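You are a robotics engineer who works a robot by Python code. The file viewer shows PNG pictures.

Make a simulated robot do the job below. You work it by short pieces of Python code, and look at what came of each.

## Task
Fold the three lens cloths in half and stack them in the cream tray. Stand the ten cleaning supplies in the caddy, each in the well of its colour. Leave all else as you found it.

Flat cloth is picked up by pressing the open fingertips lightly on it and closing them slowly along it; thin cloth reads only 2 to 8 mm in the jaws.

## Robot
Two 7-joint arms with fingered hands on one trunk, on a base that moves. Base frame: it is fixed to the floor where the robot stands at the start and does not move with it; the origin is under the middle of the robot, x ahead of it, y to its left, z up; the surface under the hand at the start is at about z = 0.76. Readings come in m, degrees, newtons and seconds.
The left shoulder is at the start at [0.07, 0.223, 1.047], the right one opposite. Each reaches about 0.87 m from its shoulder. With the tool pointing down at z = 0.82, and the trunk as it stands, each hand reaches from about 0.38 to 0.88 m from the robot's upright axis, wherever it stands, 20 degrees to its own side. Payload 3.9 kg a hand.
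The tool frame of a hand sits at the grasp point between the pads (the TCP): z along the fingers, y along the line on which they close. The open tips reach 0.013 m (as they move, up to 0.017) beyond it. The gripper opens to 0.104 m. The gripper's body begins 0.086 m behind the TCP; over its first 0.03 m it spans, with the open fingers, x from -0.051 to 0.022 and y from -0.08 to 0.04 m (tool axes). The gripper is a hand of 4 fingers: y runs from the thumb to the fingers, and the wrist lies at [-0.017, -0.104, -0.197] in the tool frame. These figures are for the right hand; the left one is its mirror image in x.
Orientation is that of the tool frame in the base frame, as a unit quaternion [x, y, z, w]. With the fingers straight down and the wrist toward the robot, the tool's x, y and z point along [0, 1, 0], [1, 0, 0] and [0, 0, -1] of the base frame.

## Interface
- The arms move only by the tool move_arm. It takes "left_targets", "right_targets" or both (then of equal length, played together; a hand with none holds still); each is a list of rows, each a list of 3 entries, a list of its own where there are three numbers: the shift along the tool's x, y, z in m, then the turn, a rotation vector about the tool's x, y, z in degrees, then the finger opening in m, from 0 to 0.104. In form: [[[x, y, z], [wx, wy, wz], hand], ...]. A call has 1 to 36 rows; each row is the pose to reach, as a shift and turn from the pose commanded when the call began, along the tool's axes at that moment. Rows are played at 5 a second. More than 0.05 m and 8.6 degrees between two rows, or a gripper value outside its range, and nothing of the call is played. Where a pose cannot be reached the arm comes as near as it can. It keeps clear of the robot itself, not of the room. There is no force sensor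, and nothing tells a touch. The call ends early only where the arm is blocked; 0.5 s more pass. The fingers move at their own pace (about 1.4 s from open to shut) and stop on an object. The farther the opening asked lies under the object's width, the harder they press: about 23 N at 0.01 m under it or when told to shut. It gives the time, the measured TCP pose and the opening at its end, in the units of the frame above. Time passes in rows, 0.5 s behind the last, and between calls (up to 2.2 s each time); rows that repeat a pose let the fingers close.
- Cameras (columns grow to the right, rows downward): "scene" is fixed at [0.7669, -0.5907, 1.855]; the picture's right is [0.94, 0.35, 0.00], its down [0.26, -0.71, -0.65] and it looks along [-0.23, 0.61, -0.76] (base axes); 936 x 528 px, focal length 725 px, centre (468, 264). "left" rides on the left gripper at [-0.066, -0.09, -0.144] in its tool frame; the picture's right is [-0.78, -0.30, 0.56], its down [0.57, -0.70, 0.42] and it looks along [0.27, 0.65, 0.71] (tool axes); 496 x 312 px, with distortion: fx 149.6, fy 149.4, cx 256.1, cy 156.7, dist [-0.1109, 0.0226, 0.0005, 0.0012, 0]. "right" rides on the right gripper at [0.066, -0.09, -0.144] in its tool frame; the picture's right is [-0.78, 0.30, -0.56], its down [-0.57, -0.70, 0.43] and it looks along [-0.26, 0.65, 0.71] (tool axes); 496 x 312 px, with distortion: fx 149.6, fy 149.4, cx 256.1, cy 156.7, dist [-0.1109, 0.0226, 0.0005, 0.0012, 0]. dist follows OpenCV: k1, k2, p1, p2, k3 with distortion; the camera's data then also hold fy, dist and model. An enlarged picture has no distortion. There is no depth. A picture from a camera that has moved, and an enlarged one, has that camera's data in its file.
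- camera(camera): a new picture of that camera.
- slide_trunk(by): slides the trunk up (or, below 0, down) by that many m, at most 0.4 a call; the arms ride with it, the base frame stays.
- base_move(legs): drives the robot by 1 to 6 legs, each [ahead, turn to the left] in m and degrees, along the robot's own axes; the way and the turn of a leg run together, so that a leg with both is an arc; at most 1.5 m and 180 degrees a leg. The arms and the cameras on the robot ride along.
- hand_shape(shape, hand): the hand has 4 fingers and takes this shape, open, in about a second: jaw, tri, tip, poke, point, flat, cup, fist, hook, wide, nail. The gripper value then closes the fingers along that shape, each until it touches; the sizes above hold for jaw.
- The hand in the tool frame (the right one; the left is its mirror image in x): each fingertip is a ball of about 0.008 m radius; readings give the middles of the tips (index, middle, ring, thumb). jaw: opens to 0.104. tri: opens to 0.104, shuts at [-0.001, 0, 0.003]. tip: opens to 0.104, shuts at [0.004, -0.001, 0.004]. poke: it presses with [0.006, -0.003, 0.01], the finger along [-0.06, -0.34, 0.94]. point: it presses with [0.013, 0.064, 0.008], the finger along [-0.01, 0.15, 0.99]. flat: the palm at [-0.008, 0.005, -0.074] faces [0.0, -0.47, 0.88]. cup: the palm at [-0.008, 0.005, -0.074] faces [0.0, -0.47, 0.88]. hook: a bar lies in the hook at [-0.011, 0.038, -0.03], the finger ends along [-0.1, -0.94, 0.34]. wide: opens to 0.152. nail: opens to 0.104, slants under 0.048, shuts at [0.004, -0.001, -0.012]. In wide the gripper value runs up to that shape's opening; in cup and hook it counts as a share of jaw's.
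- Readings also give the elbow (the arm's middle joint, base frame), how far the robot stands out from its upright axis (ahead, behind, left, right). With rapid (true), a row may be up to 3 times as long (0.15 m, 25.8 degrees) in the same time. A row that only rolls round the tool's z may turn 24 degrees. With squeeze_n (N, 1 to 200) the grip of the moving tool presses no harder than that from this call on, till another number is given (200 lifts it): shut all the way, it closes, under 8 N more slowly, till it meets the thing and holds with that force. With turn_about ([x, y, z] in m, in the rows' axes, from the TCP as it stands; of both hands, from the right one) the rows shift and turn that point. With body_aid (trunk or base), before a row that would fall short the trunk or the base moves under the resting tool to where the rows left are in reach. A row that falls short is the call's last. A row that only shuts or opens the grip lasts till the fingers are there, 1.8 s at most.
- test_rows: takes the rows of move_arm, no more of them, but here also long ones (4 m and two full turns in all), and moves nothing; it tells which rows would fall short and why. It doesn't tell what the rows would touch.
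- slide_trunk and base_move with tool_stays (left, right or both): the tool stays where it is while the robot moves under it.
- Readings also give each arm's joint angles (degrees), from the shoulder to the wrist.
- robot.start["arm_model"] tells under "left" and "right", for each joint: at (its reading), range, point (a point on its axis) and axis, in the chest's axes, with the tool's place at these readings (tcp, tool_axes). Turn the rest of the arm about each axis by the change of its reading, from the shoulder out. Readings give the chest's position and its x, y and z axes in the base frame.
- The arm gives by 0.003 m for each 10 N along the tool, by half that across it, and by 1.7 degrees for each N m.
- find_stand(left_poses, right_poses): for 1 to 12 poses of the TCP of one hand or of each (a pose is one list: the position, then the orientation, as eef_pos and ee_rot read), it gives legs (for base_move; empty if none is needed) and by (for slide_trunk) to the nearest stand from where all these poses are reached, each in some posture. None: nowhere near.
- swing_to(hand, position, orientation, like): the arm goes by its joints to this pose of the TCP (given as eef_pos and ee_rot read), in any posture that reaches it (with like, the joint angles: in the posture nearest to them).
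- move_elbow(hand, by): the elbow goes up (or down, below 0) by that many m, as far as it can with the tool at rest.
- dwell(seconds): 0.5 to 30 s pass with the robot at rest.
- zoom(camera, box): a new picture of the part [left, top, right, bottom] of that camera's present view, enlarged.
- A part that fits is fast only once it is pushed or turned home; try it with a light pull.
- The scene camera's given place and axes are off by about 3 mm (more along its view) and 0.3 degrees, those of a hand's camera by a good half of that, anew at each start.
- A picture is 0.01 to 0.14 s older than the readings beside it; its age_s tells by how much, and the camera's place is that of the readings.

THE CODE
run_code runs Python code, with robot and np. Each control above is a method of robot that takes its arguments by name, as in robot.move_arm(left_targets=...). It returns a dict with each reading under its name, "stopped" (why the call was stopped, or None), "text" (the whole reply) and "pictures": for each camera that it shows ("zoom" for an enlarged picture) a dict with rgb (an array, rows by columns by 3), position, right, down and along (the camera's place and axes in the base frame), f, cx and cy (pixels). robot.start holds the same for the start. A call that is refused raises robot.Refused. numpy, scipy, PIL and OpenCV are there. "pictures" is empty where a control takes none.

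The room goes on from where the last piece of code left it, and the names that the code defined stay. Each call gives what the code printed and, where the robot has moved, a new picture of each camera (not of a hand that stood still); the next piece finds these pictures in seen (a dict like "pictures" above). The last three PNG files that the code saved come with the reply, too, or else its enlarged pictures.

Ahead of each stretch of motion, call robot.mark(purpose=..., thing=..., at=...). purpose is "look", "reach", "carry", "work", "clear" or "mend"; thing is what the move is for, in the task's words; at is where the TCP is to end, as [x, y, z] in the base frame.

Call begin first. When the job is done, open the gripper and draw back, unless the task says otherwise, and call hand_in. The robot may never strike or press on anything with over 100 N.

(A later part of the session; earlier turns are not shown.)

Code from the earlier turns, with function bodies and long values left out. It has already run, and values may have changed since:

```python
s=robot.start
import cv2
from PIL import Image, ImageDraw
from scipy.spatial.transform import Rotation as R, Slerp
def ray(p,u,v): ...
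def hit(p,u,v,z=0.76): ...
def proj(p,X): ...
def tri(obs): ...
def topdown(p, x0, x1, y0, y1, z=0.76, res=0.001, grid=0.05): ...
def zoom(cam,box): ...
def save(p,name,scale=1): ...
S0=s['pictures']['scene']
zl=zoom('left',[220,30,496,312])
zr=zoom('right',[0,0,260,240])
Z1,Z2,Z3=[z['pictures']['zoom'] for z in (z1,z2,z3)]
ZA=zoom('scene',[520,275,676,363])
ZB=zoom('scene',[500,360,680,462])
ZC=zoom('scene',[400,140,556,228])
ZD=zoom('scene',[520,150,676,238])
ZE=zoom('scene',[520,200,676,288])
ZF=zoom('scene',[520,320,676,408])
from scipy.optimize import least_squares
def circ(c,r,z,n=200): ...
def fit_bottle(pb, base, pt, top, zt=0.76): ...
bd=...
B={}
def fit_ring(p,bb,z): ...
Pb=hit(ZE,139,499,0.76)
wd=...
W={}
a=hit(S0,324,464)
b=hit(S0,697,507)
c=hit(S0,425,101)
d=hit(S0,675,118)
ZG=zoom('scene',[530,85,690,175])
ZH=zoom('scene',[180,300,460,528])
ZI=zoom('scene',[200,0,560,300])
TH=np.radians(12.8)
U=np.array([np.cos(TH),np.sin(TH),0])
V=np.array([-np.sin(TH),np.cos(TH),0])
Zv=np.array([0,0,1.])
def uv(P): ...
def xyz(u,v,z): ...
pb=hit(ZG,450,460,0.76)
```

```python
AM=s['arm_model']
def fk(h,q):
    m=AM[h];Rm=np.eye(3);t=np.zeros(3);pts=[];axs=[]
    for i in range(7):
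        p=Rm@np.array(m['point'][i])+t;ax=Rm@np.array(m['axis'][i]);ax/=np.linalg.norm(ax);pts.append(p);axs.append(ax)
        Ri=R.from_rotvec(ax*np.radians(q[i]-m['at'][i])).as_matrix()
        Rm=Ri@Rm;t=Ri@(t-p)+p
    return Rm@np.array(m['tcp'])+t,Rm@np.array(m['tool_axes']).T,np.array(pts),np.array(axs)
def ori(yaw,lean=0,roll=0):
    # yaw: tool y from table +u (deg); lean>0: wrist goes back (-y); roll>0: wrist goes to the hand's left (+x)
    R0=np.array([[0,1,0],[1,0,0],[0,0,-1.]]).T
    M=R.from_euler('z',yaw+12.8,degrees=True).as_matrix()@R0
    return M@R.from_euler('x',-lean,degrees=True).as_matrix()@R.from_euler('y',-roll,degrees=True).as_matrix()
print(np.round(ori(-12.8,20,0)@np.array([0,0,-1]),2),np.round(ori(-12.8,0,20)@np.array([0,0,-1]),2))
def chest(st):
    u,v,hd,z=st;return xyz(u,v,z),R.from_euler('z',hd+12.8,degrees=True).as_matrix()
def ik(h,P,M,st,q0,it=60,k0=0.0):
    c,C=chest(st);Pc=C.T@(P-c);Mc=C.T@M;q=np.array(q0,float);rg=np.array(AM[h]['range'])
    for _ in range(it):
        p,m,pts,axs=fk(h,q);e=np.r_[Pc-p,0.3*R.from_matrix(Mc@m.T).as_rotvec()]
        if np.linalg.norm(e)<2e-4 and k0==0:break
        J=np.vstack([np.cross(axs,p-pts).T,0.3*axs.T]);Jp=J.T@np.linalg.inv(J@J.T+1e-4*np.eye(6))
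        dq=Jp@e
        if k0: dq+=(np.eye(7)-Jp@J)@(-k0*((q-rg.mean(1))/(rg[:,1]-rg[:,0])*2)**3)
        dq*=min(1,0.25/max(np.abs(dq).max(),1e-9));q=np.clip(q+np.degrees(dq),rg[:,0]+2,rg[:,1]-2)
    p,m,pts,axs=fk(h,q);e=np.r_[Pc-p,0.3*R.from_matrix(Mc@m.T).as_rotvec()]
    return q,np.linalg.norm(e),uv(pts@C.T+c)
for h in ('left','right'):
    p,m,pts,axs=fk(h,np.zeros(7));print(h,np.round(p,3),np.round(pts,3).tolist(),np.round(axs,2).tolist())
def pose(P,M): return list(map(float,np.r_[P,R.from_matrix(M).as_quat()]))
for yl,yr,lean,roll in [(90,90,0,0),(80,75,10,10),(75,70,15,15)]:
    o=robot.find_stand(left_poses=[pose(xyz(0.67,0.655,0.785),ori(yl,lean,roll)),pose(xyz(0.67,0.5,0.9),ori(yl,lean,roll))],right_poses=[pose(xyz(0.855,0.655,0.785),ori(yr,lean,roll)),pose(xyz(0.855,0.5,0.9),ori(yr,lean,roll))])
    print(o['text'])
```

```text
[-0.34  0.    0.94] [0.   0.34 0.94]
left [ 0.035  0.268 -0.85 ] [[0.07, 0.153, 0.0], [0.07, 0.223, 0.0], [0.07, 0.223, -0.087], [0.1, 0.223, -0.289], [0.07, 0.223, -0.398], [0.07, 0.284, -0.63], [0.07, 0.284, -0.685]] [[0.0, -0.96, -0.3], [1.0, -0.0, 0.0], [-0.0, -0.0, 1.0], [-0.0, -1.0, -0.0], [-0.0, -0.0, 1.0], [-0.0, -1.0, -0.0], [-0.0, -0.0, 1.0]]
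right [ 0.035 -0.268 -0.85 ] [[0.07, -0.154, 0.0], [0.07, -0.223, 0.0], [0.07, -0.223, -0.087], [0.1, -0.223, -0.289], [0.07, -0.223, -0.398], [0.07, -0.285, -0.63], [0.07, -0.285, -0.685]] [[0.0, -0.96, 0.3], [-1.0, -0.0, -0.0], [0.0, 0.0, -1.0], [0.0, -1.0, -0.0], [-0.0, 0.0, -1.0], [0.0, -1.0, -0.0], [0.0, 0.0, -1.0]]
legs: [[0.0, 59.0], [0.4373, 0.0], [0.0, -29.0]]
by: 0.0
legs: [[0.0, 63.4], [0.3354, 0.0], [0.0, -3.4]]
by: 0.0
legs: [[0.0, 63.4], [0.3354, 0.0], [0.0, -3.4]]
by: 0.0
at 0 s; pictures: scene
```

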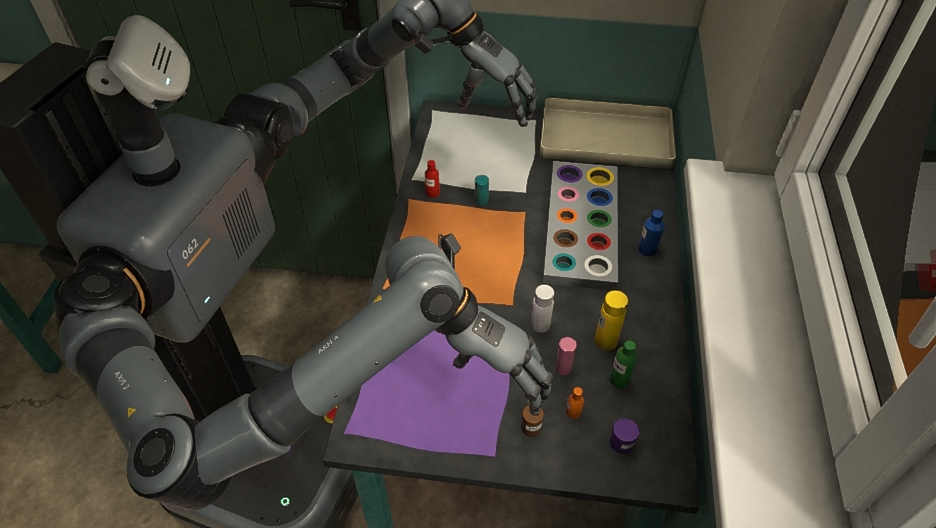

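```python
def res(q):
    xf,w,zt,zb=q
    return (proj(S0,[[xf,-w,zt],[xf,w,zt],[xf,-w,zb],[xf,w,zb]])-np.array([[160,222],[262,160],[195,342],[278,238]])).ravel()
o=least_squares(res,[0.1,0.15,1.1,0.85]);print(o.x,o.fun)
QL=s['left_joint angles'];QR=s['right_joint angles']
def best(h,P,M,st,seeds):
    out=[]
    for q0 in seeds:
        q,e,pts=ik(h,P,M,st,q0,it=80,k0=0.05);q,e,pts=ik(h,P,M,st,q)
        out.append((q,e,pts))
    return out
for st in [(0.12,0.22,45,1.05),(0.15,0.24,45,1.05),(0.15,0.28,40,1.05),(0.17,0.26,45,1.05)]:
  for yl,yr,lean,roll in [(85,80,5,5),(80,75,10,10),(75,70,15,15),(75,70,25,15)]:
    a=best('left',xyz(0.67,0.655,0.785),ori(yl,lean,roll),st,[QL])[0]
    b=best('right',xyz(0.855,0.655,0.785),ori(yr,lean,roll),st,[QR])[0]
    print(st,(yl,yr,lean,roll),'L',round(a[1],3),np.round(a[0]).astype(int),'R',round(b[1],3),np.round(b[0]).astype(int),b[2][5])
```

```text
[0.14511657 0.10818212 1.12510323 0.90490569] [  3.27957572  18.89310202 -14.20787048 -15.93948164  12.303741
  -7.77553324  -1.6579157    2.36984451]
(0.12, 0.22, 45, 1.05) (85, 80, 5, 5) L 0.0 [ 76   1 -71  50  31 -89 106] R 0.396 [  78   27 -131    7    6   45 -170] [0.8328 0.5192 0.9803]
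(0.12, 0.22, 45, 1.05) (80, 75, 10, 10) L 0.0 [ 68   5 -67  61  17 -87 106] R 0.348 [  73   27  -49    9  -81   39 -170] [0.8211 0.524  0.9705]
(0.12, 0.22, 45, 1.05) (75, 70, 15, 15) L 0.0 [ 60   8 -63  68   3 -82 104] R 0.158 [  71   41  -72   38  -90   25 -170] [0.7733 0.5255 0.9492]
(0.12, 0.22, 45, 1.05) (75, 70, 25, 15) L 0.0 [ 55   5 -63  65 -13 -81 105] R 0.1 [  71   47  -82   47  -90   10 -170] [0.7617 0.5011 0.9185]
(0.15, 0.24, 45, 1.05) (85, 80, 5, 5) L 0.0 [ 72   7 -71  66  29 -96 111] R 0.335 [  71   31  -45   16  -86   49 -170] [0.853 0.537 0.98 ]
(0.15, 0.24, 45, 1.05) (80, 75, 10, 10) L 0.0 [ 64   9 -67  73  14 -93 108] R 0.207 [  66   44  -59   43  -90   36 -170] [0.8088 0.5289 0.9656]
(0.15, 0.24, 45, 1.05) (75, 70, 15, 15) L 0.0 [ 55  11 -63  78   0 -87 104] R 0.035 [  82   51  -97   55  -90   18 -170] [0.7706 0.5249 0.9457]
(0.15, 0.24, 45, 1.05) (75, 70, 25, 15) L 0.0 [ 50   7 -62  75 -17 -86 103] R 0.0 [  80   54  -94   63 -129   12 -139] [0.7621 0.5008 0.9169]
(0.15, 0.28, 40, 1.05) (85, 80, 5, 5) L 0.0 [  68   12  -70   75   28 -103  116] R 0.325 [  69   31  -45   23  -88   50 -170] [0.8522 0.5377 0.9799]
(0.15, 0.28, 40, 1.05) (80, 75, 10, 10) L 0.0 [  60   13  -66   80   12 -100  111] R 0.214 [  66   42  -59   46  -90   37 -170] [0.8093 0.529  0.9658]
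(0.15, 0.28, 40, 1.05) (75, 70, 15, 15) L 0.0 [ 51  12 -61  85  -4 -94 105] R 0.047 [  82   50  -96   58  -90   17 -170] [0.7707 0.525  0.9458]
(0.15, 0.28, 40, 1.05) (75, 70, 25, 15) L 0.0 [ 45   8 -60  81 -21 -92 102] R 0.0 [  82   53  -96   65 -128   11 -139] [0.7621 0.5008 0.9169]
(0.17, 0.26, 45, 1.05) (85, 80, 5, 5) L 0.0 [  70   10  -71   74   28 -100  114] R 0.254 [  63   42  -49   41  -89   48 -170] [0.8444 0.5387 0.9782]
(0.17, 0.26, 45, 1.05) (80, 75, 10, 10) L 0.0 [ 61  11 -67  80  12 -98 109] R 0.153 [  66   52  -68   56  -90   33 -170] [0.8054 0.5286 0.9634]
(0.17, 0.26, 45, 1.05) (75, 70, 15, 15) L 0.0 [ 52  11 -63  85  -3 -91 104] R 0.0 [  81   56  -93   65 -106   21 -163] [0.7707 0.5248 0.9455]
(0.17, 0.26, 45, 1.05) (75, 70, 25, 15) L 0.0 [ 46   7 -62  81 -20 -90 101] R 0.0 [  74   60  -84   74 -138   18 -136] [0.7621 0.5008 0.9169]
at 0 s; pictures: none, as the robot has not moved
```

```python
QR2=[60,30,-50,70,60,-80,40];QL2=[60,30,-50,70,-120,80,-130]
for st in [(0.10,0.22,45,1.05),(0.14,0.26,45,1.05),(0.14,0.26,55,1.05),(0.14,0.3,45,1.05)]:
  for yr,lean,roll in [(85,0,5),(80,10,10),(70,10,10),(60,10,10),(70,20,15),(80,25,15)]:
    a,b=best('right',xyz(0.855,0.655,0.785),ori(yr,lean,roll),st,[QR2,QR])
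    print(st,(yr,lean,roll),'R2',round(a[1],3),np.round(a[0]).astype(int),np.round(a[2][3],2),np.round(a[2][5],2),'R',round(b[1],3),np.round(b[0]).astype(int))
import time
def rows_from(P0,M0,poses):
    return [[list(map(float,M0.T@(P-P0))),list(map(float,np.degrees(R.from_matrix(M0.T@M).as_rotvec()))),float(g)] for P,M,g in poses]
PL=np.array(s['left_eef_pos']);ML=R.from_quat(s['left_ee_rot']).as_matrix();PR=np.array(s['right_eef_pos']);MR=R.from_quat(s['right_ee_rot']).as_matrix()
o=robot.test_rows(left_targets=rows_from(PL,ML,[(xyz(0.465,0.005,0.85),ori(0),0.05),(xyz(0.465,0.005,0.77),ori(0),0.05)]),right_targets=rows_from(PR,MR,[(xyz(0.465,-0.18,0.85),ori(0),0.05),(xyz(0.465,-0.18,0.77),ori(0),0.05)]))
print(o)
```

```text
(0.1, 0.22, 45, 1.05) (85, 0, 5) R2 0.04 [ 74  31 -58  33  89 -51 -33] [0.56 0.28 1.02] [0.81 0.53 0.97] R 0.351 [  82   27 -110   17  -30   51 -170]
(0.1, 0.22, 45, 1.05) (80, 10, 10) R2 0.0 [ 71  26 -41  27  74 -43 -35] [0.55 0.3  1.  ] [0.81 0.52 0.96] R 0.599 [  86   30 -145   21   56   46 -170]
(0.1, 0.22, 45, 1.05) (70, 10, 10) R2 0.0 [ 66  30 -47  41  59 -41  -8] [0.56 0.27 0.98] [0.79 0.53 0.96] R 0.334 [  75   26  -54    4  -78   37 -170]
(0.1, 0.22, 45, 1.05) (60, 10, 10) R2 0.0 [ 65  30 -51  44  46 -41  13] [0.56 0.27 0.97] [0.77 0.55 0.96] R 0.163 [  74   31  -67   18  -90   33 -170]
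(0.1, 0.22, 45, 1.05) (70, 20, 15) R2 0.0 [ 57  36 -50  56  41 -29  11] [0.57 0.22 0.95] [0.77 0.51 0.93] R 0.224 [  65   39  -59   33  -89   22 -170]
(0.1, 0.22, 45, 1.05) (80, 25, 15) R2 0.0 [ 56  38 -47  56  65 -23 -16] [0.57 0.21 0.95] [0.79 0.49 0.92] R 0.537 [  65   28  -36    9  -58   32 -170]
(0.14, 0.26, 45, 1.05) (85, 0, 5) R2 0.0 [ 64  34 -41  47  72 -59 -27] [0.61 0.29 0.98] [0.85 0.55 0.98] R 0.382 [  78   26  -73    4  -58   57 -170]
(0.14, 0.26, 45, 1.05) (80, 10, 10) R2 0.0 [ 54  42 -43  67  62 -45 -10] [0.62 0.23 0.95] [0.81 0.52 0.96] R 0.288 [  61   42  -46   39  -89   42 -170]
(0.14, 0.26, 45, 1.05) (70, 10, 10) R2 0.0 [ 54  43 -47  70  49 -45  10] [0.62 0.23 0.95] [0.79 0.53 0.96] R 0.144 [  68   49  -69   49  -90   33 -170]
(0.14, 0.26, 45, 1.05) (60, 10, 10) R2 0.0 [ 54  42 -50  71  38 -48  26] [0.62 0.23 0.95] [0.77 0.55 0.96] R 0.0 [  77   51  -84   53  -99   31 -170]
(0.14, 0.26, 45, 1.05) (70, 20, 15) R2 0.0 [ 47  45 -48  77  30 -35  24] [0.62 0.2  0.93] [0.77 0.51 0.93] R 0.0 [  81   56  -98   60  -99   11 -167]
(0.14, 0.26, 45, 1.05) (80, 25, 15) R2 0.0 [ 45  48 -47  77  46 -24   6] [0.62 0.18 0.93] [0.79 0.49 0.92] R 0.307 [  47   45  -37   54  -90   26 -170]
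(0.14, 0.26, 55, 1.05) (85, 0, 5) R2 0.0 [ 51  53 -36  66  73 -58 -19] [0.64 0.26 0.97] [0.85 0.55 0.98] R 0.319 [  59   50  -40   32  -89   57 -170]
(0.14, 0.26, 55, 1.05) (80, 10, 10) R2 0.0 [ 42  59 -38  80  63 -43  -4] [0.64 0.21 0.96] [0.81 0.52 0.96] R 0.246 [  48   60  -41   55  -90   40 -170]
(0.14, 0.26, 55, 1.05) (70, 10, 10) R2 0.0 [ 42  59 -42  83  49 -44  16] [0.64 0.21 0.96] [0.79 0.53 0.96] R 0.103 [  62   68  -70   63  -90   29 -170]
(0.14, 0.26, 55, 1.05) (60, 10, 10) R2 0.0 [ 42  58 -44  84  38 -48  32] [0.64 0.22 0.96] [0.77 0.55 0.96] R 0.0 [  69   69  -79   66 -105   31 -162]
(0.14, 0.26, 55, 1.05) (70, 20, 15) R2 0.0 [ 34  60 -41  87  28 -34  31] [0.64 0.19 0.94] [0.77 0.51 0.93] R 0.0 [  73   73  -90   73 -116   15 -154]
(0.14, 0.26, 55, 1.05) (80, 25, 15) R2 0.0 [ 32  63 -40  87  41 -21  17] [0.64 0.17 0.95] [0.79 0.49 0.92] R 0.266 [  34   60  -31   66  -90   23 -170]
(0.14, 0.3, 45, 1.05) (85, 0, 5) R2 0.0 [ 57  43 -40  61  73 -60 -23] [0.62 0.28 0.97] [0.85 0.55 0.98] R 0.353 [  67   38  -44   23  -88   58 -170]
(0.14, 0.3, 45, 1.05) (80, 10, 10) R2 0.0 [ 48  49 -42  77  63 -45  -9] [0.63 0.22 0.95] [0.81 0.52 0.96] R 0.27 [  55   50  -45   50  -90   42 -170]
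(0.14, 0.3, 45, 1.05) (70, 10, 10) R2 0.0 [ 48  50 -46  80  50 -45  11] [0.63 0.22 0.95] [0.79 0.53 0.96] R 0.13 [  65   58  -70   59  -90   31 -170]
(0.14, 0.3, 45, 1.05) (60, 10, 10) R2 0.0 [ 49  49 -48  81  38 -49  28] [0.63 0.23 0.95] [0.77 0.55 0.96] R 0.0 [  75   59  -83   63 -102   31 -167]
(0.14, 0.3, 45, 1.05) (70, 20, 15) R2 0.0 [ 41  51 -45  85  31 -35  24] [0.62 0.19 0.93] [0.77 0.51 0.93] R 0.0 [  83   63 -101   69 -107   10 -158]
(0.14, 0.3, 45, 1.05) (80, 25, 15) R2 0.0 [ 40  54 -45  85  47 -23   7] [0.62 0.18 0.94] [0.79 0.49 0.92] R 0.302 [  41   50  -33   62  -90   27 -170]
{'stopped': None, 'text': 'left hand would fall short: row 1, 2 (row 1: joint 1, 4 at its end (1 is at the shoulder); short by 0.204 m and 7.0 degrees; another posture of the arm reaches the last pose; with body_aid the robot looks for a place from which the rows are in reach)\nleft fingertips at the last pose, as now bent (base frame): [[0.512, 0.109, 0.767], [0.508, 0.132, 0.766], [0.503, 0.155, 0.77], [0.393, 0.095, 0.769]]\nright fingertips at the last pose, as now bent (base frame): [[0.548, -0.047, 0.767], [0.554, -0.07, 0.766], [0.559, -0.093, 0.77], [0.435, -0.085, 0.769]]', 'left hand would fall short': 'row 1, 2 (row 1: joint 1, 4 at its end (1 is at the shoulder); short by 0.204 m and 7.0 degrees; another posture of the arm reaches the last pose; with body_aid the robot looks for a place from which the rows are in reach)', 'left fingertips at the last pose, as now bent (base frame)': [[0.512, 0.109, 0.767], [0.508, 0.132, 0.766], [0.503, 0.155, 0.77], [0.393, 0.095, 0.769]], 'right fingertips at the last pose, as now bent (base frame)': [[0.548, -0.047, 0.767], [0.554, -0.07, 0.766], [0.559, -0.093, 0.77], [0.435, -0.085, 0.769]], 'pictures': {}}
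at 0 s; pictures: scene
```

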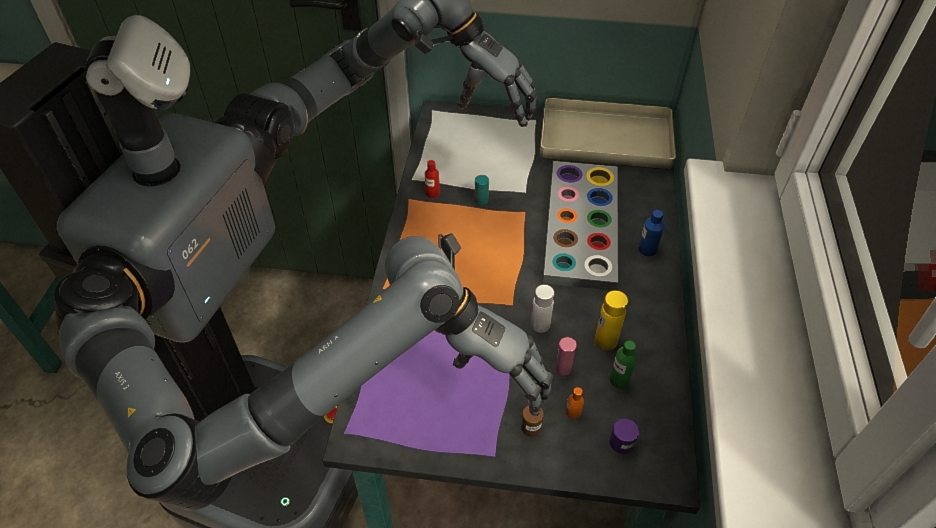

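```python
def interp(P0,M0,P1,M1,n):
    sl=Slerp([0,1],R.from_matrix([M0,M1]));return [(P0+(P1-P0)*t,sl(t).as_matrix()) for t in np.linspace(0,1,n+1)[1:]]
def sim(h,q,st,poses,n=12,k0=0.0):
    c,C=chest(st);p,m,_,_=fk(h,q);P0,M0=C@p+c,C@m;worst=0;E=[]
    for P,M in poses:
        for Pi,Mi in interp(P0,M0,P,M,n):
            if k0: q,e,pts=ik(h,Pi,Mi,st,q,it=3,k0=k0)
            q,e,pts=ik(h,Pi,Mi,st,q);worst=max(worst,e);E.append(pts[3])
        P0,M0=P,M
    return q,worst,np.array(E)
st0=(0,0,-12.8,1.047)
q,w,E=sim('left',QL,st0,[(xyz(0.465,0.005,0.85),ori(0))]);print(np.round(q),w,E[-1])
for zt in (1.1,1.15,1.2):
    st=(0,0,-12.8,zt);A=(0.135,0.255,46,zt)
    for h,v,u2,yw,seed in (('left',0.005,0.67,85,[10,25,-20,115,20,-70,20]),('right',-0.18,0.855,80,[10,25,-20,115,20,-70,20])):
        q,e,pts=best(h,xyz(0.465,v,0.77),ori(0),st,[seed])[0]
        print(zt,h,'pick',round(e,3),np.round(q),np.round(pts[3],2))
        q,w,E=sim(h,q,st,[(xyz(0.5,v,0.96),ori(0))]);print('   lift',round(w,3),np.round(q),np.round(E[-1],2))
        q,w,E=sim(h,q,A,[(xyz(u2,0.48,0.92),ori(yw,10,10)),(xyz(u2,0.655,0.785),ori(yw,10,10))]);print('   tray',round(w,3),np.round(q),np.round(E[-1],2),'max v',E[:,1].max(),'min z',E[:,2].min())
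        q,w,E=sim(h,q,A,[(xyz(u2,0.6,0.9),ori(yw,10,10)),(xyz(u2-0.295,0.535,0.9),ori(90)),(xyz(u2-0.295,0.535,0.77),ori(90))]);print('   white',round(w,3),np.round(q),np.round(E[-1],2),'max v',E[:,1].max(),'min z',E[:,2].min())
```

```text
[-62. 145.  62. 141.  58. -67. 116.] 0.06179238895701364 [0.3154 0.3372 1.1977]
1.1 left pick 0.0 [ -1.  14. -39. 126. -19. -94.  49.] [0.15 0.25 0.81]
   lift 0.013 [  24.  -21.  -17.  123.  -38. -113.   13.] [0.21 0.06 0.87]
   tray 0.008 [ 59.  -5. -62.  54.   2. -89. 109.] [0.26 0.57 0.96] max v 0.5708 min z 0.8639
   white 0.046 [ -16.  -14.  -54.  112.  -60. -103.   71.] [0.05 0.36 0.83] max v 0.5753 min z 0.8301
1.1 right pick 0.0 [ 13.  28. -41. 123.   7. -83.  41.] [ 0.08 -0.36  0.85]
   lift 0.0 [  37.   21.  -28.  125.   23. -110.   39.] [ 0.21 -0.35  0.9 ]
   tray 0.0 [ 47.  24. -15.  57.  44. -52. -27.] [0.57 0.27 0.94] max v 0.273 min z 0.899
   white 0.0 [  8.  28. -24. 124.  34. -79.  -3.] [0.48 0.12 0.84] max v 0.2677 min z 0.8448
1.15 left pick 0.0 [ -4.  16. -40. 121. -20. -85.  54.] [0.13 0.26 0.87]
   lift 0.005 [  18.   -4.  -25.  127.  -22. -113.   30.] [0.22 0.14 0.88]
   tray 0.001 [ 58.  -8. -66.  46.   3. -82. 113.] [0.26 0.56 1.  ] max v 0.5568 min z 0.8851
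   white 0.015 [-18. -11. -53. 108. -57. -98.  77.] [0.03 0.36 0.88] max v 0.582 min z 0.877
1.15 right pick 0.0 [  9.  27. -43. 118.   3. -75.  40.] [ 0.06 -0.36  0.89]
   lift 0.0 [  30.   21.  -31.  125.   18. -103.   37.] [ 0.18 -0.34  0.93]
   tray 0.0 [ 47.  23. -18.  50.  47. -45. -31.] [0.56 0.28 0.99] max v 0.2791 min z 0.9282
   white 0.0 [  6.  29. -27. 118.  32. -70.  -5.] [0.47 0.1  0.89] max v 0.2716 min z 0.8934
1.2 left pick 0.0 [ -5.  18. -42. 114. -21. -77.  58.] [0.13 0.27 0.92]
   lift 0.0 [  14.   11.  -32.  128.  -12. -108.   44.] [0.22 0.21 0.93]
   tray 0.003 [ 59. -13. -73.  32.   7. -73. 117.] [0.27 0.53 1.05] max v 0.5492 min z 0.9282
   white 0.013 [-13.  -3. -54. 103. -49. -97.  87.] [0.02 0.4  0.92] max v 0.591 min z 0.9162
1.2 right pick 0.0 [  6.  25. -44. 111.  -1. -67.  41.] [ 0.05 -0.35  0.93]
   lift 0.0 [ 24.  22. -34. 123.  13. -96.  36.] [ 0.15 -0.34  0.96]
   tray 0.0 [ 50.  21. -23.  37.  55. -36. -39.] [0.56 0.3  1.05] max v 0.2986 min z 0.9632
   white 0.0 [  5.  30. -32. 112.  32. -62.  -5.] [0.47 0.1  0.95] max v 0.2853 min z 0.9455
at 0 s; pictures: none, as the robot has not moved
```

```python
def cyc(zt,A,seedL,seedR,yl=82,yr=80,ln=10,rl=10,back=0.1,show=True):
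    st=(0,0,-12.8,zt);A=tuple(A)+(zt,);hd=np.radians(A[2]);Aw=(A[0]-back*np.cos(hd),A[1]-back*np.sin(hd),A[2],zt)
    for h,v,u2,yw,seed in (('left',0.005,0.67,yl,seedL),('right',-0.18,0.855,yr,seedR)):
        q,e,pts=ik(h,xyz(0.465,v,0.77),ori(0),st,seed,it=100)
        print(h,'pick',round(e,3),np.round(q),np.round(pts[3],2))
        q,w,E=sim(h,q,st,[(xyz(0.5,v+0.04,0.94),ori(0))]);print('   lift',round(w,3),np.round(q),np.round(E[-1],2))
        c,C=chest(A);p,m,pts,_=fk(h,q);print('   arrive tcp',uv(C@p+c),'elbow',uv(C@pts[3]+c))
        q,w,E=sim(h,q,A,[(xyz(u2,0.48,0.90),ori(yw,ln,rl))]);print('   pre ',round(w,3),np.round(q),np.round(E[-1],2),'max v',E[:,1].max(),'min z',E[:,2].min())
        q,w,E=sim(h,q,A,[(xyz(u2,0.655,0.785),ori(yw,ln,rl))]);print('   tray',round(w,3),np.round(q),np.round(E[-1],2),'max v',E[:,1].max(),'min z',E[:,2].min())
        q,w,E=sim(h,q,A,[(xyz(u2,0.6,0.9),ori(yw,ln,rl))])
        q,w,E=sim(h,q,Aw,[(xyz(u2-0.295,0.535,0.9),ori(90)),(xyz(u2-0.295,0.535,0.77),ori(90))]);print('   white',round(w,3),np.round(q),np.round(E[-1],2),'max v',E[:,1].max(),'min z',E[:,2].min())
cyc(1.15,(0.16,0.24,40),[10,45,-40,120,20,-70,60],[10,35,-40,120,20,-70,40],back=0)
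cyc(1.15,(0.16,0.24,40),[10,45,-40,120,20,-70,60],[10,35,-40,120,20,-70,40],back=0.15)
cyc(1.15,(0.15,0.22,45),[20,60,-50,120,20,-70,70],[10,35,-40,120,20,-70,40],back=0.0)
```

```text
left pick 0.0 [ 10.  37. -53. 124.  -6. -88.  75.] [0.22 0.33 0.91]
   lift 0.0 [  21.   38.  -32.  138.   14. -110.   63.] [0.28 0.33 0.94]
   arrive tcp [0.4265 0.6655 0.94  ] elbow [0.0696 0.6595 0.94  ]
   pre  0.019 [  72.    3.  -77.   83.   27. -112.  130.] [0.33 0.58 1.06] max v 0.6572 min z 0.9367
   tray 0.0 [ 64.  18. -85.  73.  22. -86. 126.] [0.28 0.64 1.03] max v 0.6407 min z 1.0336
   white 0.063 [  67.   42. -107.  135.   41. -108.  166.] [0.2  0.72 1.08] max v 0.7362 min z 1.0559
right pick 0.0 [ 12.  32. -46. 118.   5. -74.  45.] [ 0.07 -0.38  0.9 ]
   lift 0.0 [  33.   23.  -39.  123.   17. -100.   45.] [ 0.18 -0.35  0.94]
   arrive tcp [0.5738 0.5536 0.94  ] elbow [0.5489 0.1764 0.935 ]
   pre  0.0 [ 30.  44. -17.  95.  55. -61. -17.] [0.6  0.08 0.99] max v 0.1611 min z 0.9366
   tray 0.0 [ 55.  17. -33.  42.  52. -39. -27.] [0.58 0.27 1.02] max v 0.2673 min z 0.9814
   white 0.0 [ 17.  31. -42. 115.  33. -66.   5.] [0.52 0.09 0.91] max v 0.1789 min z 0.9112
left pick 0.0 [ 10.  37. -53. 124.  -6. -88.  75.] [0.22 0.33 0.91]
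   lift 0.0 [  21.   38.  -32.  138.   14. -110.   63.] [0.28 0.33 0.94]
   arrive tcp [0.4265 0.6655 0.94  ] elbow [0.0696 0.6595 0.94  ]
   pre  0.019 [  72.    3.  -77.   83.   27. -112.  130.] [0.33 0.58 1.06] max v 0.6572 min z 0.9367
   tray 0.0 [ 64.  18. -85.  73.  22. -86. 126.] [0.28 0.64 1.03] max v 0.6407 min z 1.0336
   white 0.0 [  60.   41.  -89.  112.   37. -101.  139.] [0.08 0.62 1.06] max v 0.6355 min z 1.055
right pick 0.0 [ 12.  32. -46. 118.   5. -74.  45.] [ 0.07 -0.38  0.9 ]
   lift 0.0 [  33.   23.  -39.  123.   17. -100.   45.] [ 0.18 -0.35  0.94]
   arrive tcp [0.5738 0.5536 0.94  ] elbow [0.5489 0.1764 0.935 ]
   pre  0.0 [ 30.  44. -17.  95.  55. -61. -17.] [0.6  0.08 0.99] max v 0.1611 min z 0.9366
   tray 0.0 [ 55.  17. -33.  42.  52. -39. -27.] [0.58 0.27 1.02] max v 0.2673 min z 0.9814
   white 0.0 [ 39.  22. -38.  80.  46. -61. -10.] [0.45 0.1  0.95] max v 0.1123 min z 0.9535
left pick 0.0 [ 19.  45. -61. 126.   0. -88.  85.] [0.26 0.36 0.95]
   lift 0.0 [  28.   52.  -38.  140.   26. -104.   75.] [0.3  0.37 1.  ]
   arrive tcp [0.3784 0.6671 0.94  ] elbow [-6.000e-04  6.741e-01  9.972e-01]
   pre  0.003 [  66.   -7.  -70.   72.   13. -108.  118.] [0.3  0.53 1.03] max v 0.6746 min z 0.9804
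   tray 0.0 [ 60.   5. -74.  58.  12. -81. 115.] [0.26 0.58 1.01] max v 0.5787 min z 1.008
   white 0.014 [  71.   39. -106.  131.   42. -104.  160.] [0.17 0.7  1.09] max v 0.7121 min z 1.0081
right pick 0.0 [ 12.  32. -46. 118.   5. -74.  45.] [ 0.07 -0.38  0.9 ]
   lift 0.0 [  33.   23.  -39.  123.   17. -100.   45.] [ 0.18 -0.35  0.94]
   arrive tcp [0.5349 0.5685 0.94  ] elbow [0.543  0.1905 0.935 ]
   pre  0.0 [ 27.  46. -13.  94.  56. -61. -17.] [0.6  0.08 0.99] max v 0.1731 min z 0.9362
   tray 0.0 [ 54.  21. -29.  41.  52. -39. -28.] [0.58 0.27 1.02] max v 0.2696 min z 0.9822
   white 0.0 [ 15.  32. -38. 114.  33. -66.   5.] [0.52 0.09 0.91] max v 0.1793 min z 0.9123
at 0 s; pictures: none, as the robot has not moved
```

```python
ZT=1.18
st=(0,0,-12.8,ZT);c,C=chest(st)
vc=-0.089;uc=0.465
qLt,e,pts=ik('left',xyz(uc,vc+0.09,0.77),ori(0),st,[10,38,-48,118,0,-78,65],it=100);qLt,w,E=sim('left',qLt,st,[(xyz(uc,vc+0.09,0.88),ori(0))]);print(qLt.round(),w,E[-1])
qRt,e,pts=ik('right',xyz(uc,vc-0.09,0.77),ori(0),st,[12,38,-46,115,10,-70,45],it=100);qRt,w,E=sim('right',qRt,st,[(xyz(uc,vc-0.09,0.88),ori(0))]);print(qRt.round(),w,E[-1])
for h,q0,q1 in (('right',QR,qRt),('left',QL,qLt)):
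    for t in np.linspace(0,1,9):
        q=np.array(q0)*(1-t)+q1*t;p,m,pts,_=fk(h,q);print(h,round(t,2),uv(C@p+c),'wrist',uv(C@pts[5]+c),'elbow',uv(C@pts[3]+c))
```

```text
[  13.   32.  -47.  132.   -3. -101.   67.] 0.00017275020661316218 [0.2331 0.308  0.9343]
[ 19.  34. -43. 127.  13. -86.  47.] 0.00016176795227441907 [ 0.1025 -0.3939  0.9509]
right 0.0 [ 0.5885 -0.2117  1.1296] wrist [ 0.4838 -0.2056  1.3266] elbow [ 0.2496 -0.4321  1.2199]
right 0.12 [ 0.5708 -0.0791  1.1221] wrist [ 0.4684 -0.1922  1.285 ] elbow [ 0.2489 -0.4337  1.1811]
right 0.25 [0.542  0.0046 1.1754] wrist [ 0.4514 -0.185   1.2507] elbow [ 0.2427 -0.4338  1.1422]
right 0.38 [0.5402 0.0122 1.246 ] wrist [ 0.4353 -0.1832  1.2211] elbow [ 0.2311 -0.4322  1.1039]
right 0.5 [ 0.5726 -0.0428  1.274 ] wrist [ 0.4209 -0.1855  1.1936] elbow [ 0.2142 -0.4289  1.0671]
right 0.62 [ 0.6109 -0.1188  1.2255] wrist [ 0.4078 -0.1899  1.1659] elbow [ 0.1924 -0.4234  1.0327]
right 0.75 [ 0.6157 -0.1748  1.1135] wrist [ 0.3946 -0.1943  1.1368] elbow [ 0.1661 -0.4158  1.0014]
right 0.88 [ 0.5651 -0.1924  0.983 ] wrist [ 0.3793 -0.1968  1.1065] elbow [ 0.1359 -0.406   0.9739]
right 1.0 [ 0.4649 -0.179   0.88  ] wrist [ 0.3605 -0.1957  1.0765] elbow [ 0.1025 -0.3939  0.9509]
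left 0.0 [0.5182 0.312  1.1713] wrist [0.4202 0.3499 1.3683] elbow [0.1973 0.4761 1.1258]
left 0.12 [0.536  0.3103 1.1106] wrist [0.4486 0.3382 1.3141] elbow [0.2037 0.4662 1.0951]
left 0.25 [0.5463 0.2955 1.0518] wrist [0.4686 0.314  1.2603] elbow [0.2101 0.4525 1.0653]
left 0.38 [0.5497 0.2681 0.9982] wrist [0.4791 0.2781 1.2097] elbow [0.2161 0.4352 1.0371]
left 0.5 [0.5465 0.2292 0.9523] wrist [0.4789 0.2325 1.165 ] elbow [0.2216 0.4146 1.0109]
left 0.62 [0.5369 0.1807 0.9163] wrist [0.4672 0.1798 1.1283] elbow [0.2262 0.391  0.9872]
left 0.75 [0.5205 0.1246 0.8916] wrist [0.4433 0.1237 1.1011] elbow [0.2297 0.3649 0.9664]
left 0.88 [0.4967 0.0637 0.8793] wrist [0.4074 0.0683 1.0839] elbow [0.2321 0.3371 0.9487]
left 1.0 [0.4649 0.0011 0.8799] wrist [0.3604 0.0179 1.0765] elbow [0.2331 0.308  0.9343]
at 0 s; pictures: none, as the robot has not moved
```

```python
LAST=dict(s);LOG=[]
def upd(o,show=True):
    for k,v in o.items():
        if k not in ('pictures',): LAST[k]=v
    if o.get('pictures'): LOG.append(o)
    if show: status(o)
    return o
def cur(h): return np.array(LAST[h+'_eef_pos']),R.from_quat(LAST[h+'_ee_rot']).as_matrix()
def status(o=None):
    if o is not None and o.get('stopped'): print('STOPPED:',o['stopped'])
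    x,y,hd=LAST['robot x, y, heading'];print('t',LAST['t'],'base',uv([x,y,0])[:2],round(hd-12.8,1),'chest z',LAST['chest position'][2])
    for h in ('left','right'):
        print(' ',h,uv(LAST[h+'_eef_pos']),'gap',LAST[h+'_finger_gap'],'q',np.round(LAST[h+'_joint angles']).astype(int),'elbow',uv(LAST[h+'_elbow']).round(2))
def mark(p,t,at): robot.mark(purpose=p,thing=t,at=[round(float(x),3) for x in at])
def quat(M): return list(map(float,R.from_matrix(M).as_quat()))
def swing(h,P,M,like):
    return upd(robot.swing_to(hand=h,position=list(map(float,P)),orientation=quat(M),like=list(map(float,like))))
mark('reach','purple lens cloth',xyz(uc,vc-0.09,0.77))
upd(robot.slide_trunk(by=0.133))
try:
    o=swing('right',xyz(uc,vc-0.09,0.88),ori(0),qRt);print(o['text'])
except robot.Refused as e: print('refused',e)
```

```text
t 2.2 base [0.0025 0.0025] -12.8 chest z 1.1809
  left [0.5188 0.3118 1.1704] gap 0.1037 q [ -2  75  42 128  82 -99  27] elbow [0.2  0.48 1.13]
  right [ 0.5894 -0.2122  1.1283] gap 0.1037 q [  80   52  -48   88 -117   88 -133] elbow [ 0.25 -0.43  1.22]
t 6.5 base [0.0025 0.0025] -12.8 chest z 1.1809
  left [0.5184 0.3119 1.1713] gap 0.1037 q [ -2  75  42 128  82 -99  27] elbow [0.2  0.48 1.13]
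  right [ 0.4649 -0.1787  0.8804] gap 0.1037 q [ 18  33 -42 127  12 -86  46] elbow [ 0.1  -0.39  0.95]
t: 6.5
left_eef_pos: [0.4364, 0.419, 1.1713]
left_ee_rot: [0.706, 0.708, 0.001, -0.003]
left_finger_gap: 0.1037
left_shape: jaw
left_fingertips: [[-0.0114, 0.0596, 0.0028], [0.011, 0.0598, 0.0041], [0.0351, 0.0603, 0.0001], [0.0004, -0.0597, 0.0007]]
left_joint angles: [-2.0, 75.3, 41.8, 127.7, 82.3, -98.6, 27.1]
left_elbow: [0.087, 0.5079, 1.1261]
right_eef_pos: [0.4929, -0.0713, 0.8804]
right_ee_rot: [0.626, 0.78, 0.001, -0.001]
right_finger_gap: 0.1037
right_shape: jaw
right_fingertips: [[0.0117, 0.0591, 0.0029], [-0.0112, 0.0599, 0.0039], [-0.0355, 0.0603, 0.0005], [0.0008, -0.0595, 0.0009]]
right_joint angles: [17.9, 32.9, -42.4, 127.0, 11.8, -86.0, 45.8]
right_elbow: [0.1838, -0.357, 0.9481]
trunk travel left (down, up): [-0.633, 0.307]
robot x, y, heading: [0.0019, 0.003, -0.0]
stands out: [0.57, 0.24, 0.58, 0.43]
chest position: [-0.0001, -0.0001, 1.1809]
chest axes: [[1.0, 0.0, -0.0001], [0.0, 1.0, 0.0], [0.0001, 0.0, 1.0]]
at 6 s; pictures: scene, right, left
```

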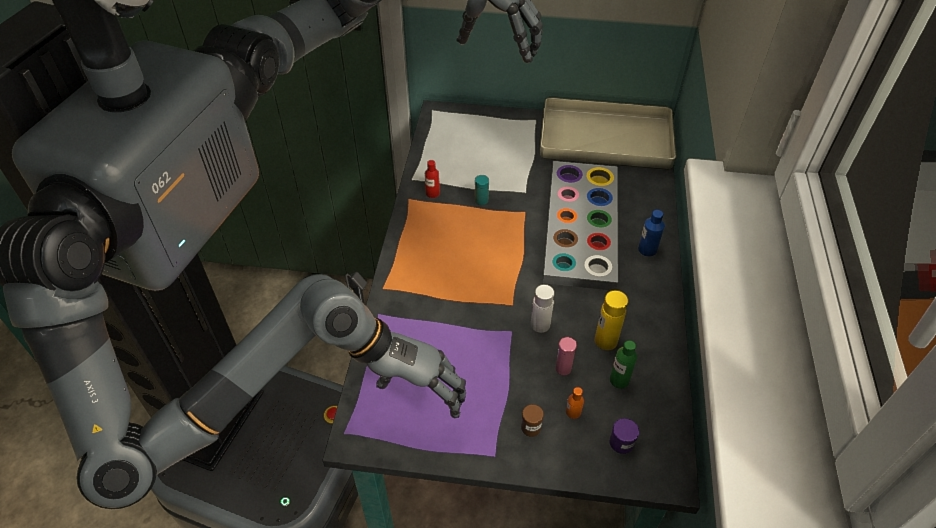

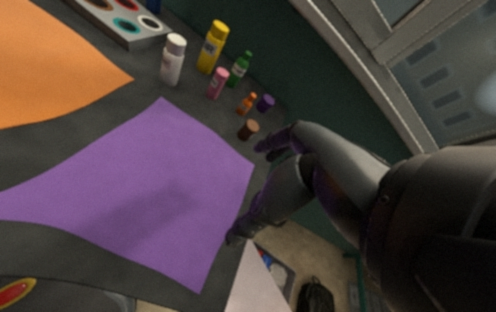

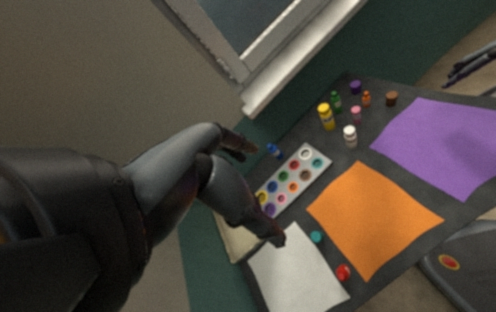

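```python
def topuv(p,u0,u1,v0,v1,z=0.76,res=0.001,grid=0.05):
    us=np.arange(u1,u0,-res);vs=np.arange(v1,v0,-res);Vv,Uu=np.meshgrid(vs,us)
    P=Uu.reshape(-1,1)*U+Vv.reshape(-1,1)*V+z*Zv
    w=proj(p,P).astype(np.float32).reshape(Uu.shape+(2,))
    im=cv2.remap(p['rgb'],w[...,0]-0.5,w[...,1]-0.5,cv2.INTER_CUBIC)
    if not grid: return im
    im=Image.fromarray(im);d=ImageDraw.Draw(im,'RGBA')
    for x in np.arange(np.ceil(u0/grid)*grid,u1,grid):
        r=(u1-x)/res;d.line([(0,r),(im.width,r)],fill=(255,255,255,60));d.text((2,r),'%.2f'%x,fill=(255,255,0))
    for y in np.arange(np.ceil(v0/grid)*grid,v1,grid):
        c=(v1-y)/res;d.line([(c,0),(c,im.height)],fill=(255,255,255,60));d.text((c,2),'%.2f'%y,fill=(255,255,0))
    return im
Zp=zoom('scene',[320,300,540,470]);Zo=zoom('scene',[360,185,560,320]);Zw=zoom('scene',[390,95,560,205])
S1=seen['scene'];R1=seen['right'];L1=seen['left']
ims=[topuv(Zw,0.3,0.63,0.38,0.70,res=0.0007),topuv(Zo,0.3,0.63,0.06,0.38,res=0.0007),topuv(Zp,0.3,0.63,-0.25,0.07,res=0.0007)]
Image.fromarray(np.hstack([np.array(i)[:470] for i in ims])).save('cl.png')
zr1=zoom('right',[0,0,300,300]);save(zr1,'zr.png',2.5)
topuv(R1,0.3,0.63,-0.25,0.38,res=0.0007).save('rt.png')
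```

```text
at 6 s; pictures: cl.png, zr.png, rt.png
```

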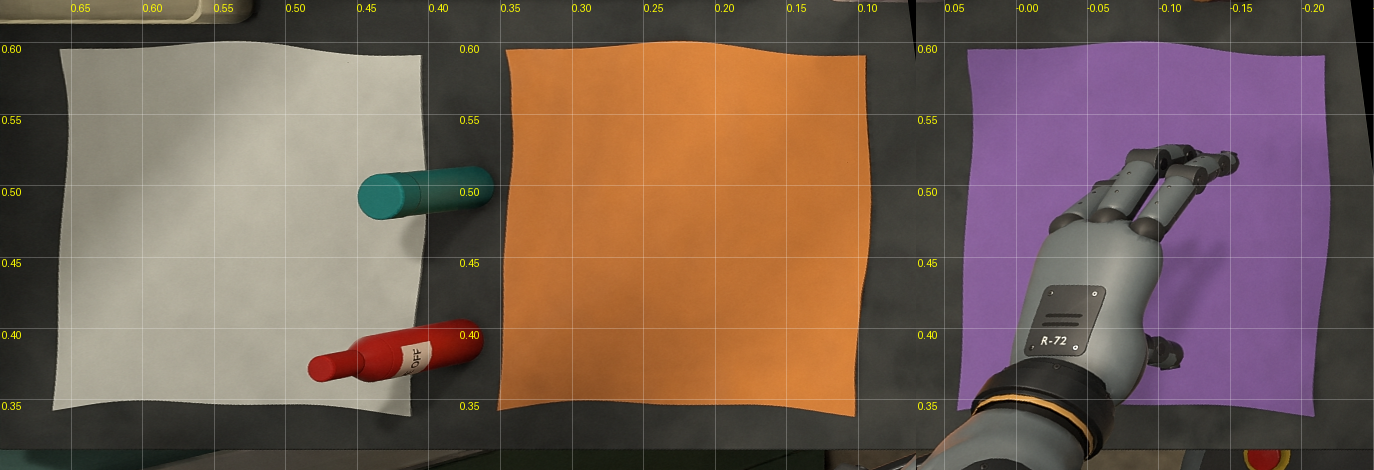

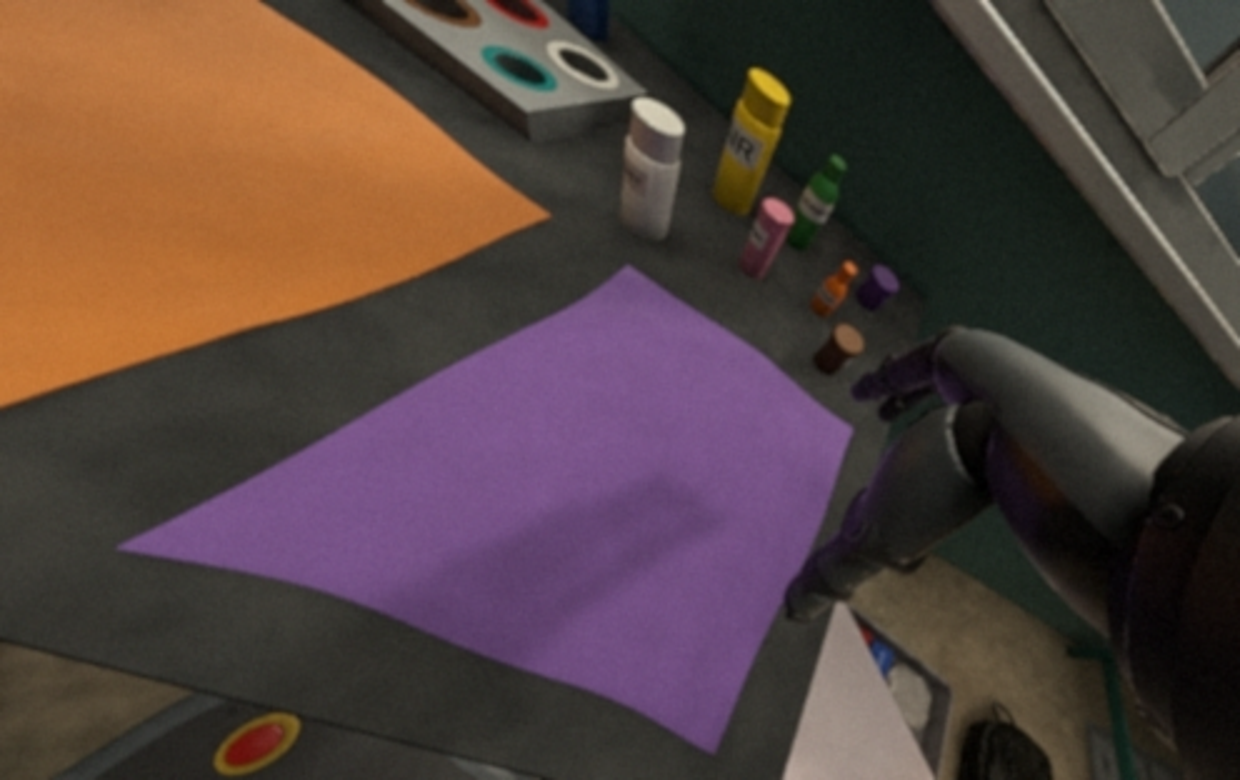

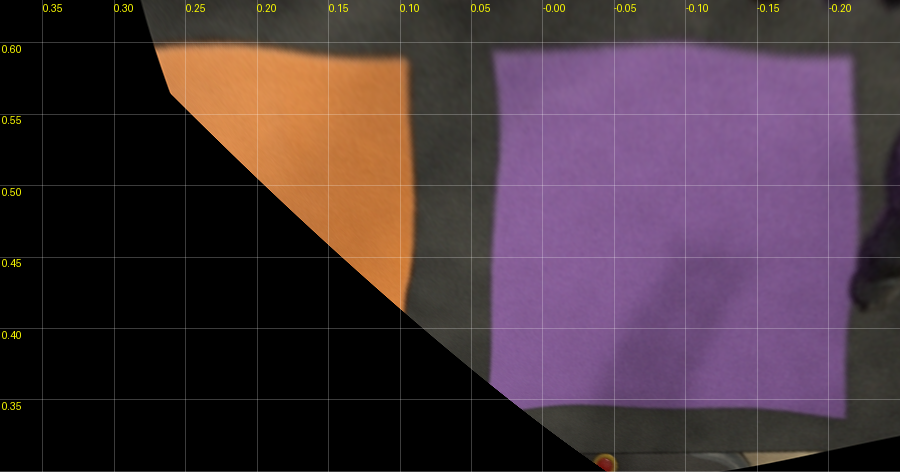

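```python
mark('reach','purple lens cloth',xyz(0.47,0.003,0.77))
try:
    o=swing('left',xyz(0.47,0.012,0.88),ori(0),qLt)
except robot.Refused as e: print('refused',e)
CMD={'left':(xyz(0.47,0.012,0.88),ori(0),0.104),'right':(xyz(uc,vc-0.09,0.88),ori(0),0.104)}
def test(L=None,Rr=None):
    kw={}
    if L: kw['left_targets']=rows_from(*CMD['left'][:2],L)
    if Rr: kw['right_targets']=rows_from(*CMD['right'][:2],Rr)
    o=robot.test_rows(**kw);print(o['text'].split('\nleft fingertips')[0].split('\nright fingertips')[0] if 'short' in o['text'] else 'reach ok: '+o['text'][:120]);return o
test([(xyz(0.47,0.002,0.77),ori(0),0.055)],[(xyz(0.468,-0.18,0.77),ori(0),0.055)])
```

```text
t 9.3 base [0.0025 0.0025] -12.8 chest z 1.1797
  left [0.4698 0.0112 0.8802] gap 0.1037 q [  12   33  -45  132   -2 -100   66] elbow [0.23 0.32 0.94]
  right [ 0.4651 -0.1788  0.8804] gap 0.1037 q [ 18  33 -42 127  12 -86  46] elbow [ 0.1  -0.39  0.95]
reach ok: every row is in reach
left fingertips at the last pose, as now bent (base frame): [[0.518, 0.107, 0.767], [0.514, 0.13,
at 9 s; pictures: scene, left
```

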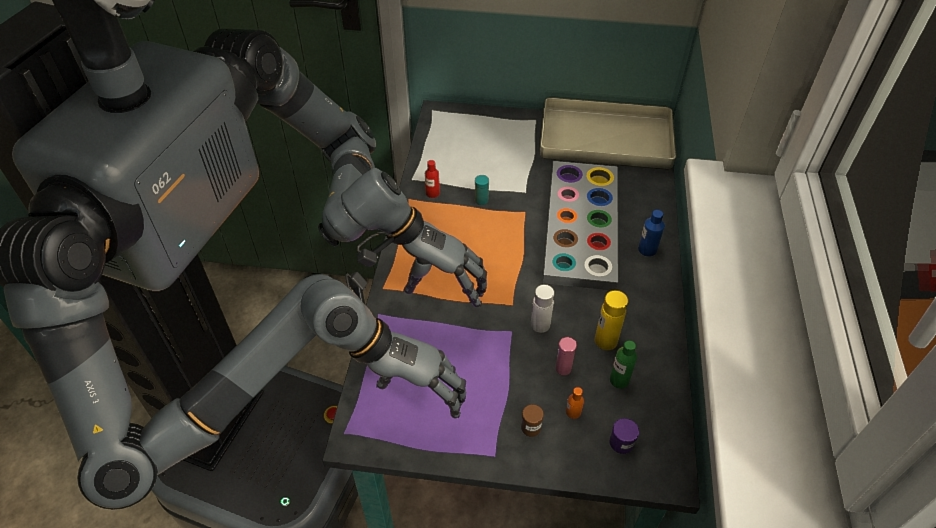

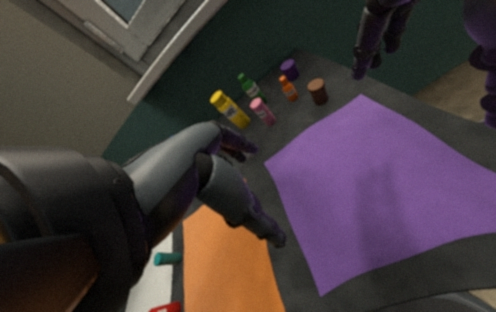

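```python
def dense(start,wps,step=0.03,ang=7.0):
    # wps: (P,M,g[,n]) ; returns list of poses
    out=[];P0,M0,g0=start
    for w in wps:
        P,M,g=w[:3]
        n=w[3] if len(w)>3 else max(1,int(np.ceil(max(np.linalg.norm(P-P0)/step,np.degrees(R.from_matrix(M0.T@M).magnitude())/ang))))
        out+=[(p,m,g) for p,m in interp(P0,M0,P,M,n)];P0,M0,g0=P,M,g
    return out
def nrows(start,w,step,ang):
    return max(1,int(np.ceil(max(np.linalg.norm(w[0]-start[0])/step,np.degrees(R.from_matrix(start[1].T@w[1]).magnitude())/ang))))
def both(L,Rr,step=0.03,ang=7.0):
    sl,sr=CMD['left'],CMD['right'];L2=[];R2=[]
    for a,b in zip(L,Rr):
        n=a[3] if len(a)>3 else max(nrows(sl,a,step,ang),nrows(sr,b,step,ang))
        L2.append(tuple(a[:3])+(n,));R2.append(tuple(b[:3])+(n,));sl,sr=a,b
    return dense(CMD['left'],L2),dense(CMD['right'],R2)
def play(L=None,Rr=None,show=True,**kw):
    if L: kw['left_targets']=rows_from(*CMD['left'][:2],L)
    if Rr: kw['right_targets']=rows_from(*CMD['right'][:2],Rr)
    o=upd(robot.move_arm(**kw),show)
    for h,X in (('left',L),('right',Rr)):
        if X:
            CMD[h]=X[-1];P,M=cur(h);e=P-X[-1][0]
            if show or np.linalg.norm(e)>0.003: print('  ',h,'err uvz mm',(uv(e)*1000).round(1),'deg',np.degrees(R.from_matrix(X[-1][1].T@M).as_rotvec()).round(1))
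            if o.get('stopped') or 'short' in o['text']: print(o['text'][:600]);CMD[h]=(P,M,X[-1][2])
    return o
def resync():
    for h in ('left','right'): CMD[h]=cur(h)+(CMD[h][2],)
def tips(h):
    P,M=cur(h);return P+np.array(LAST[h+'_fingertips'])@M.T
L,Rr=both([(xyz(0.47,0.002,0.795),ori(0),0.06,3),(xyz(0.47,0.002,0.783),ori(0),0.06,2)],[(xyz(0.468,-0.18,0.795),ori(0),0.06),(xyz(0.468,-0.18,0.783),ori(0),0.06)])
o=play(L,Rr)
for h in ('left','right'): print(LAST[h+'_fingertips'],uv(tips(h)).tolist())
Zq=zoom('scene',[370,290,530,470])
im=Image.fromarray(Zq['rgb']);d=ImageDraw.Draw(im)
for h in ('left','right'):
    for x,y in proj(Zq,tips(h)): r=0.008*Zq['f']/1.25;d.ellipse([x-r,y-r,x+r,y+r],outline=(0,255,0))
im.resize((1872,1056),Image.BICUBIC).crop((400,0,1400,1056)).save('t.png')
```

```text
t 10.8 base [0.0025 0.0025] -12.8 chest z 1.1797
  left [0.4701 0.0016 0.7826] gap 0.0593 q [  7  32 -51 120  -9 -85  71] elbow [0.2  0.32 0.93]
  right [ 0.4685 -0.1802  0.7825] gap 0.0589 q [ 12  32 -47 116   4 -71  47] elbow [ 0.07 -0.38  0.93]
   left err uvz mm [ 0.1 -0.4 -0.4] deg [ 0.  -0.2 -0. ]
   right err uvz mm [ 0.5 -0.2 -0.5] deg [-0.   0.2  0.3]
[[-0.0101, 0.0373, 0.004], [0.0107, 0.0373, 0.0034], [0.0329, 0.0378, -0.0003], [-0.0002, -0.0363, 0.003]] [[0.5074, -0.0085, 0.7786], [0.5074, 0.0123, 0.7792], [0.5079, 0.0345, 0.7828], [0.4338, 0.0014, 0.7796]]
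[[0.0102, 0.0371, 0.0039], [-0.0112, 0.0369, 0.0028], [-0.0332, 0.0379, -0.0006], [0.0, -0.0367, 0.0035]] [[0.5057, -0.1702, 0.7786], [0.5054, -0.1916, 0.7797], [0.5063, -0.2136, 0.783], [0.4318, -0.18, 0.779]]
at 11 s; pictures: scene, right, left, t.png
```

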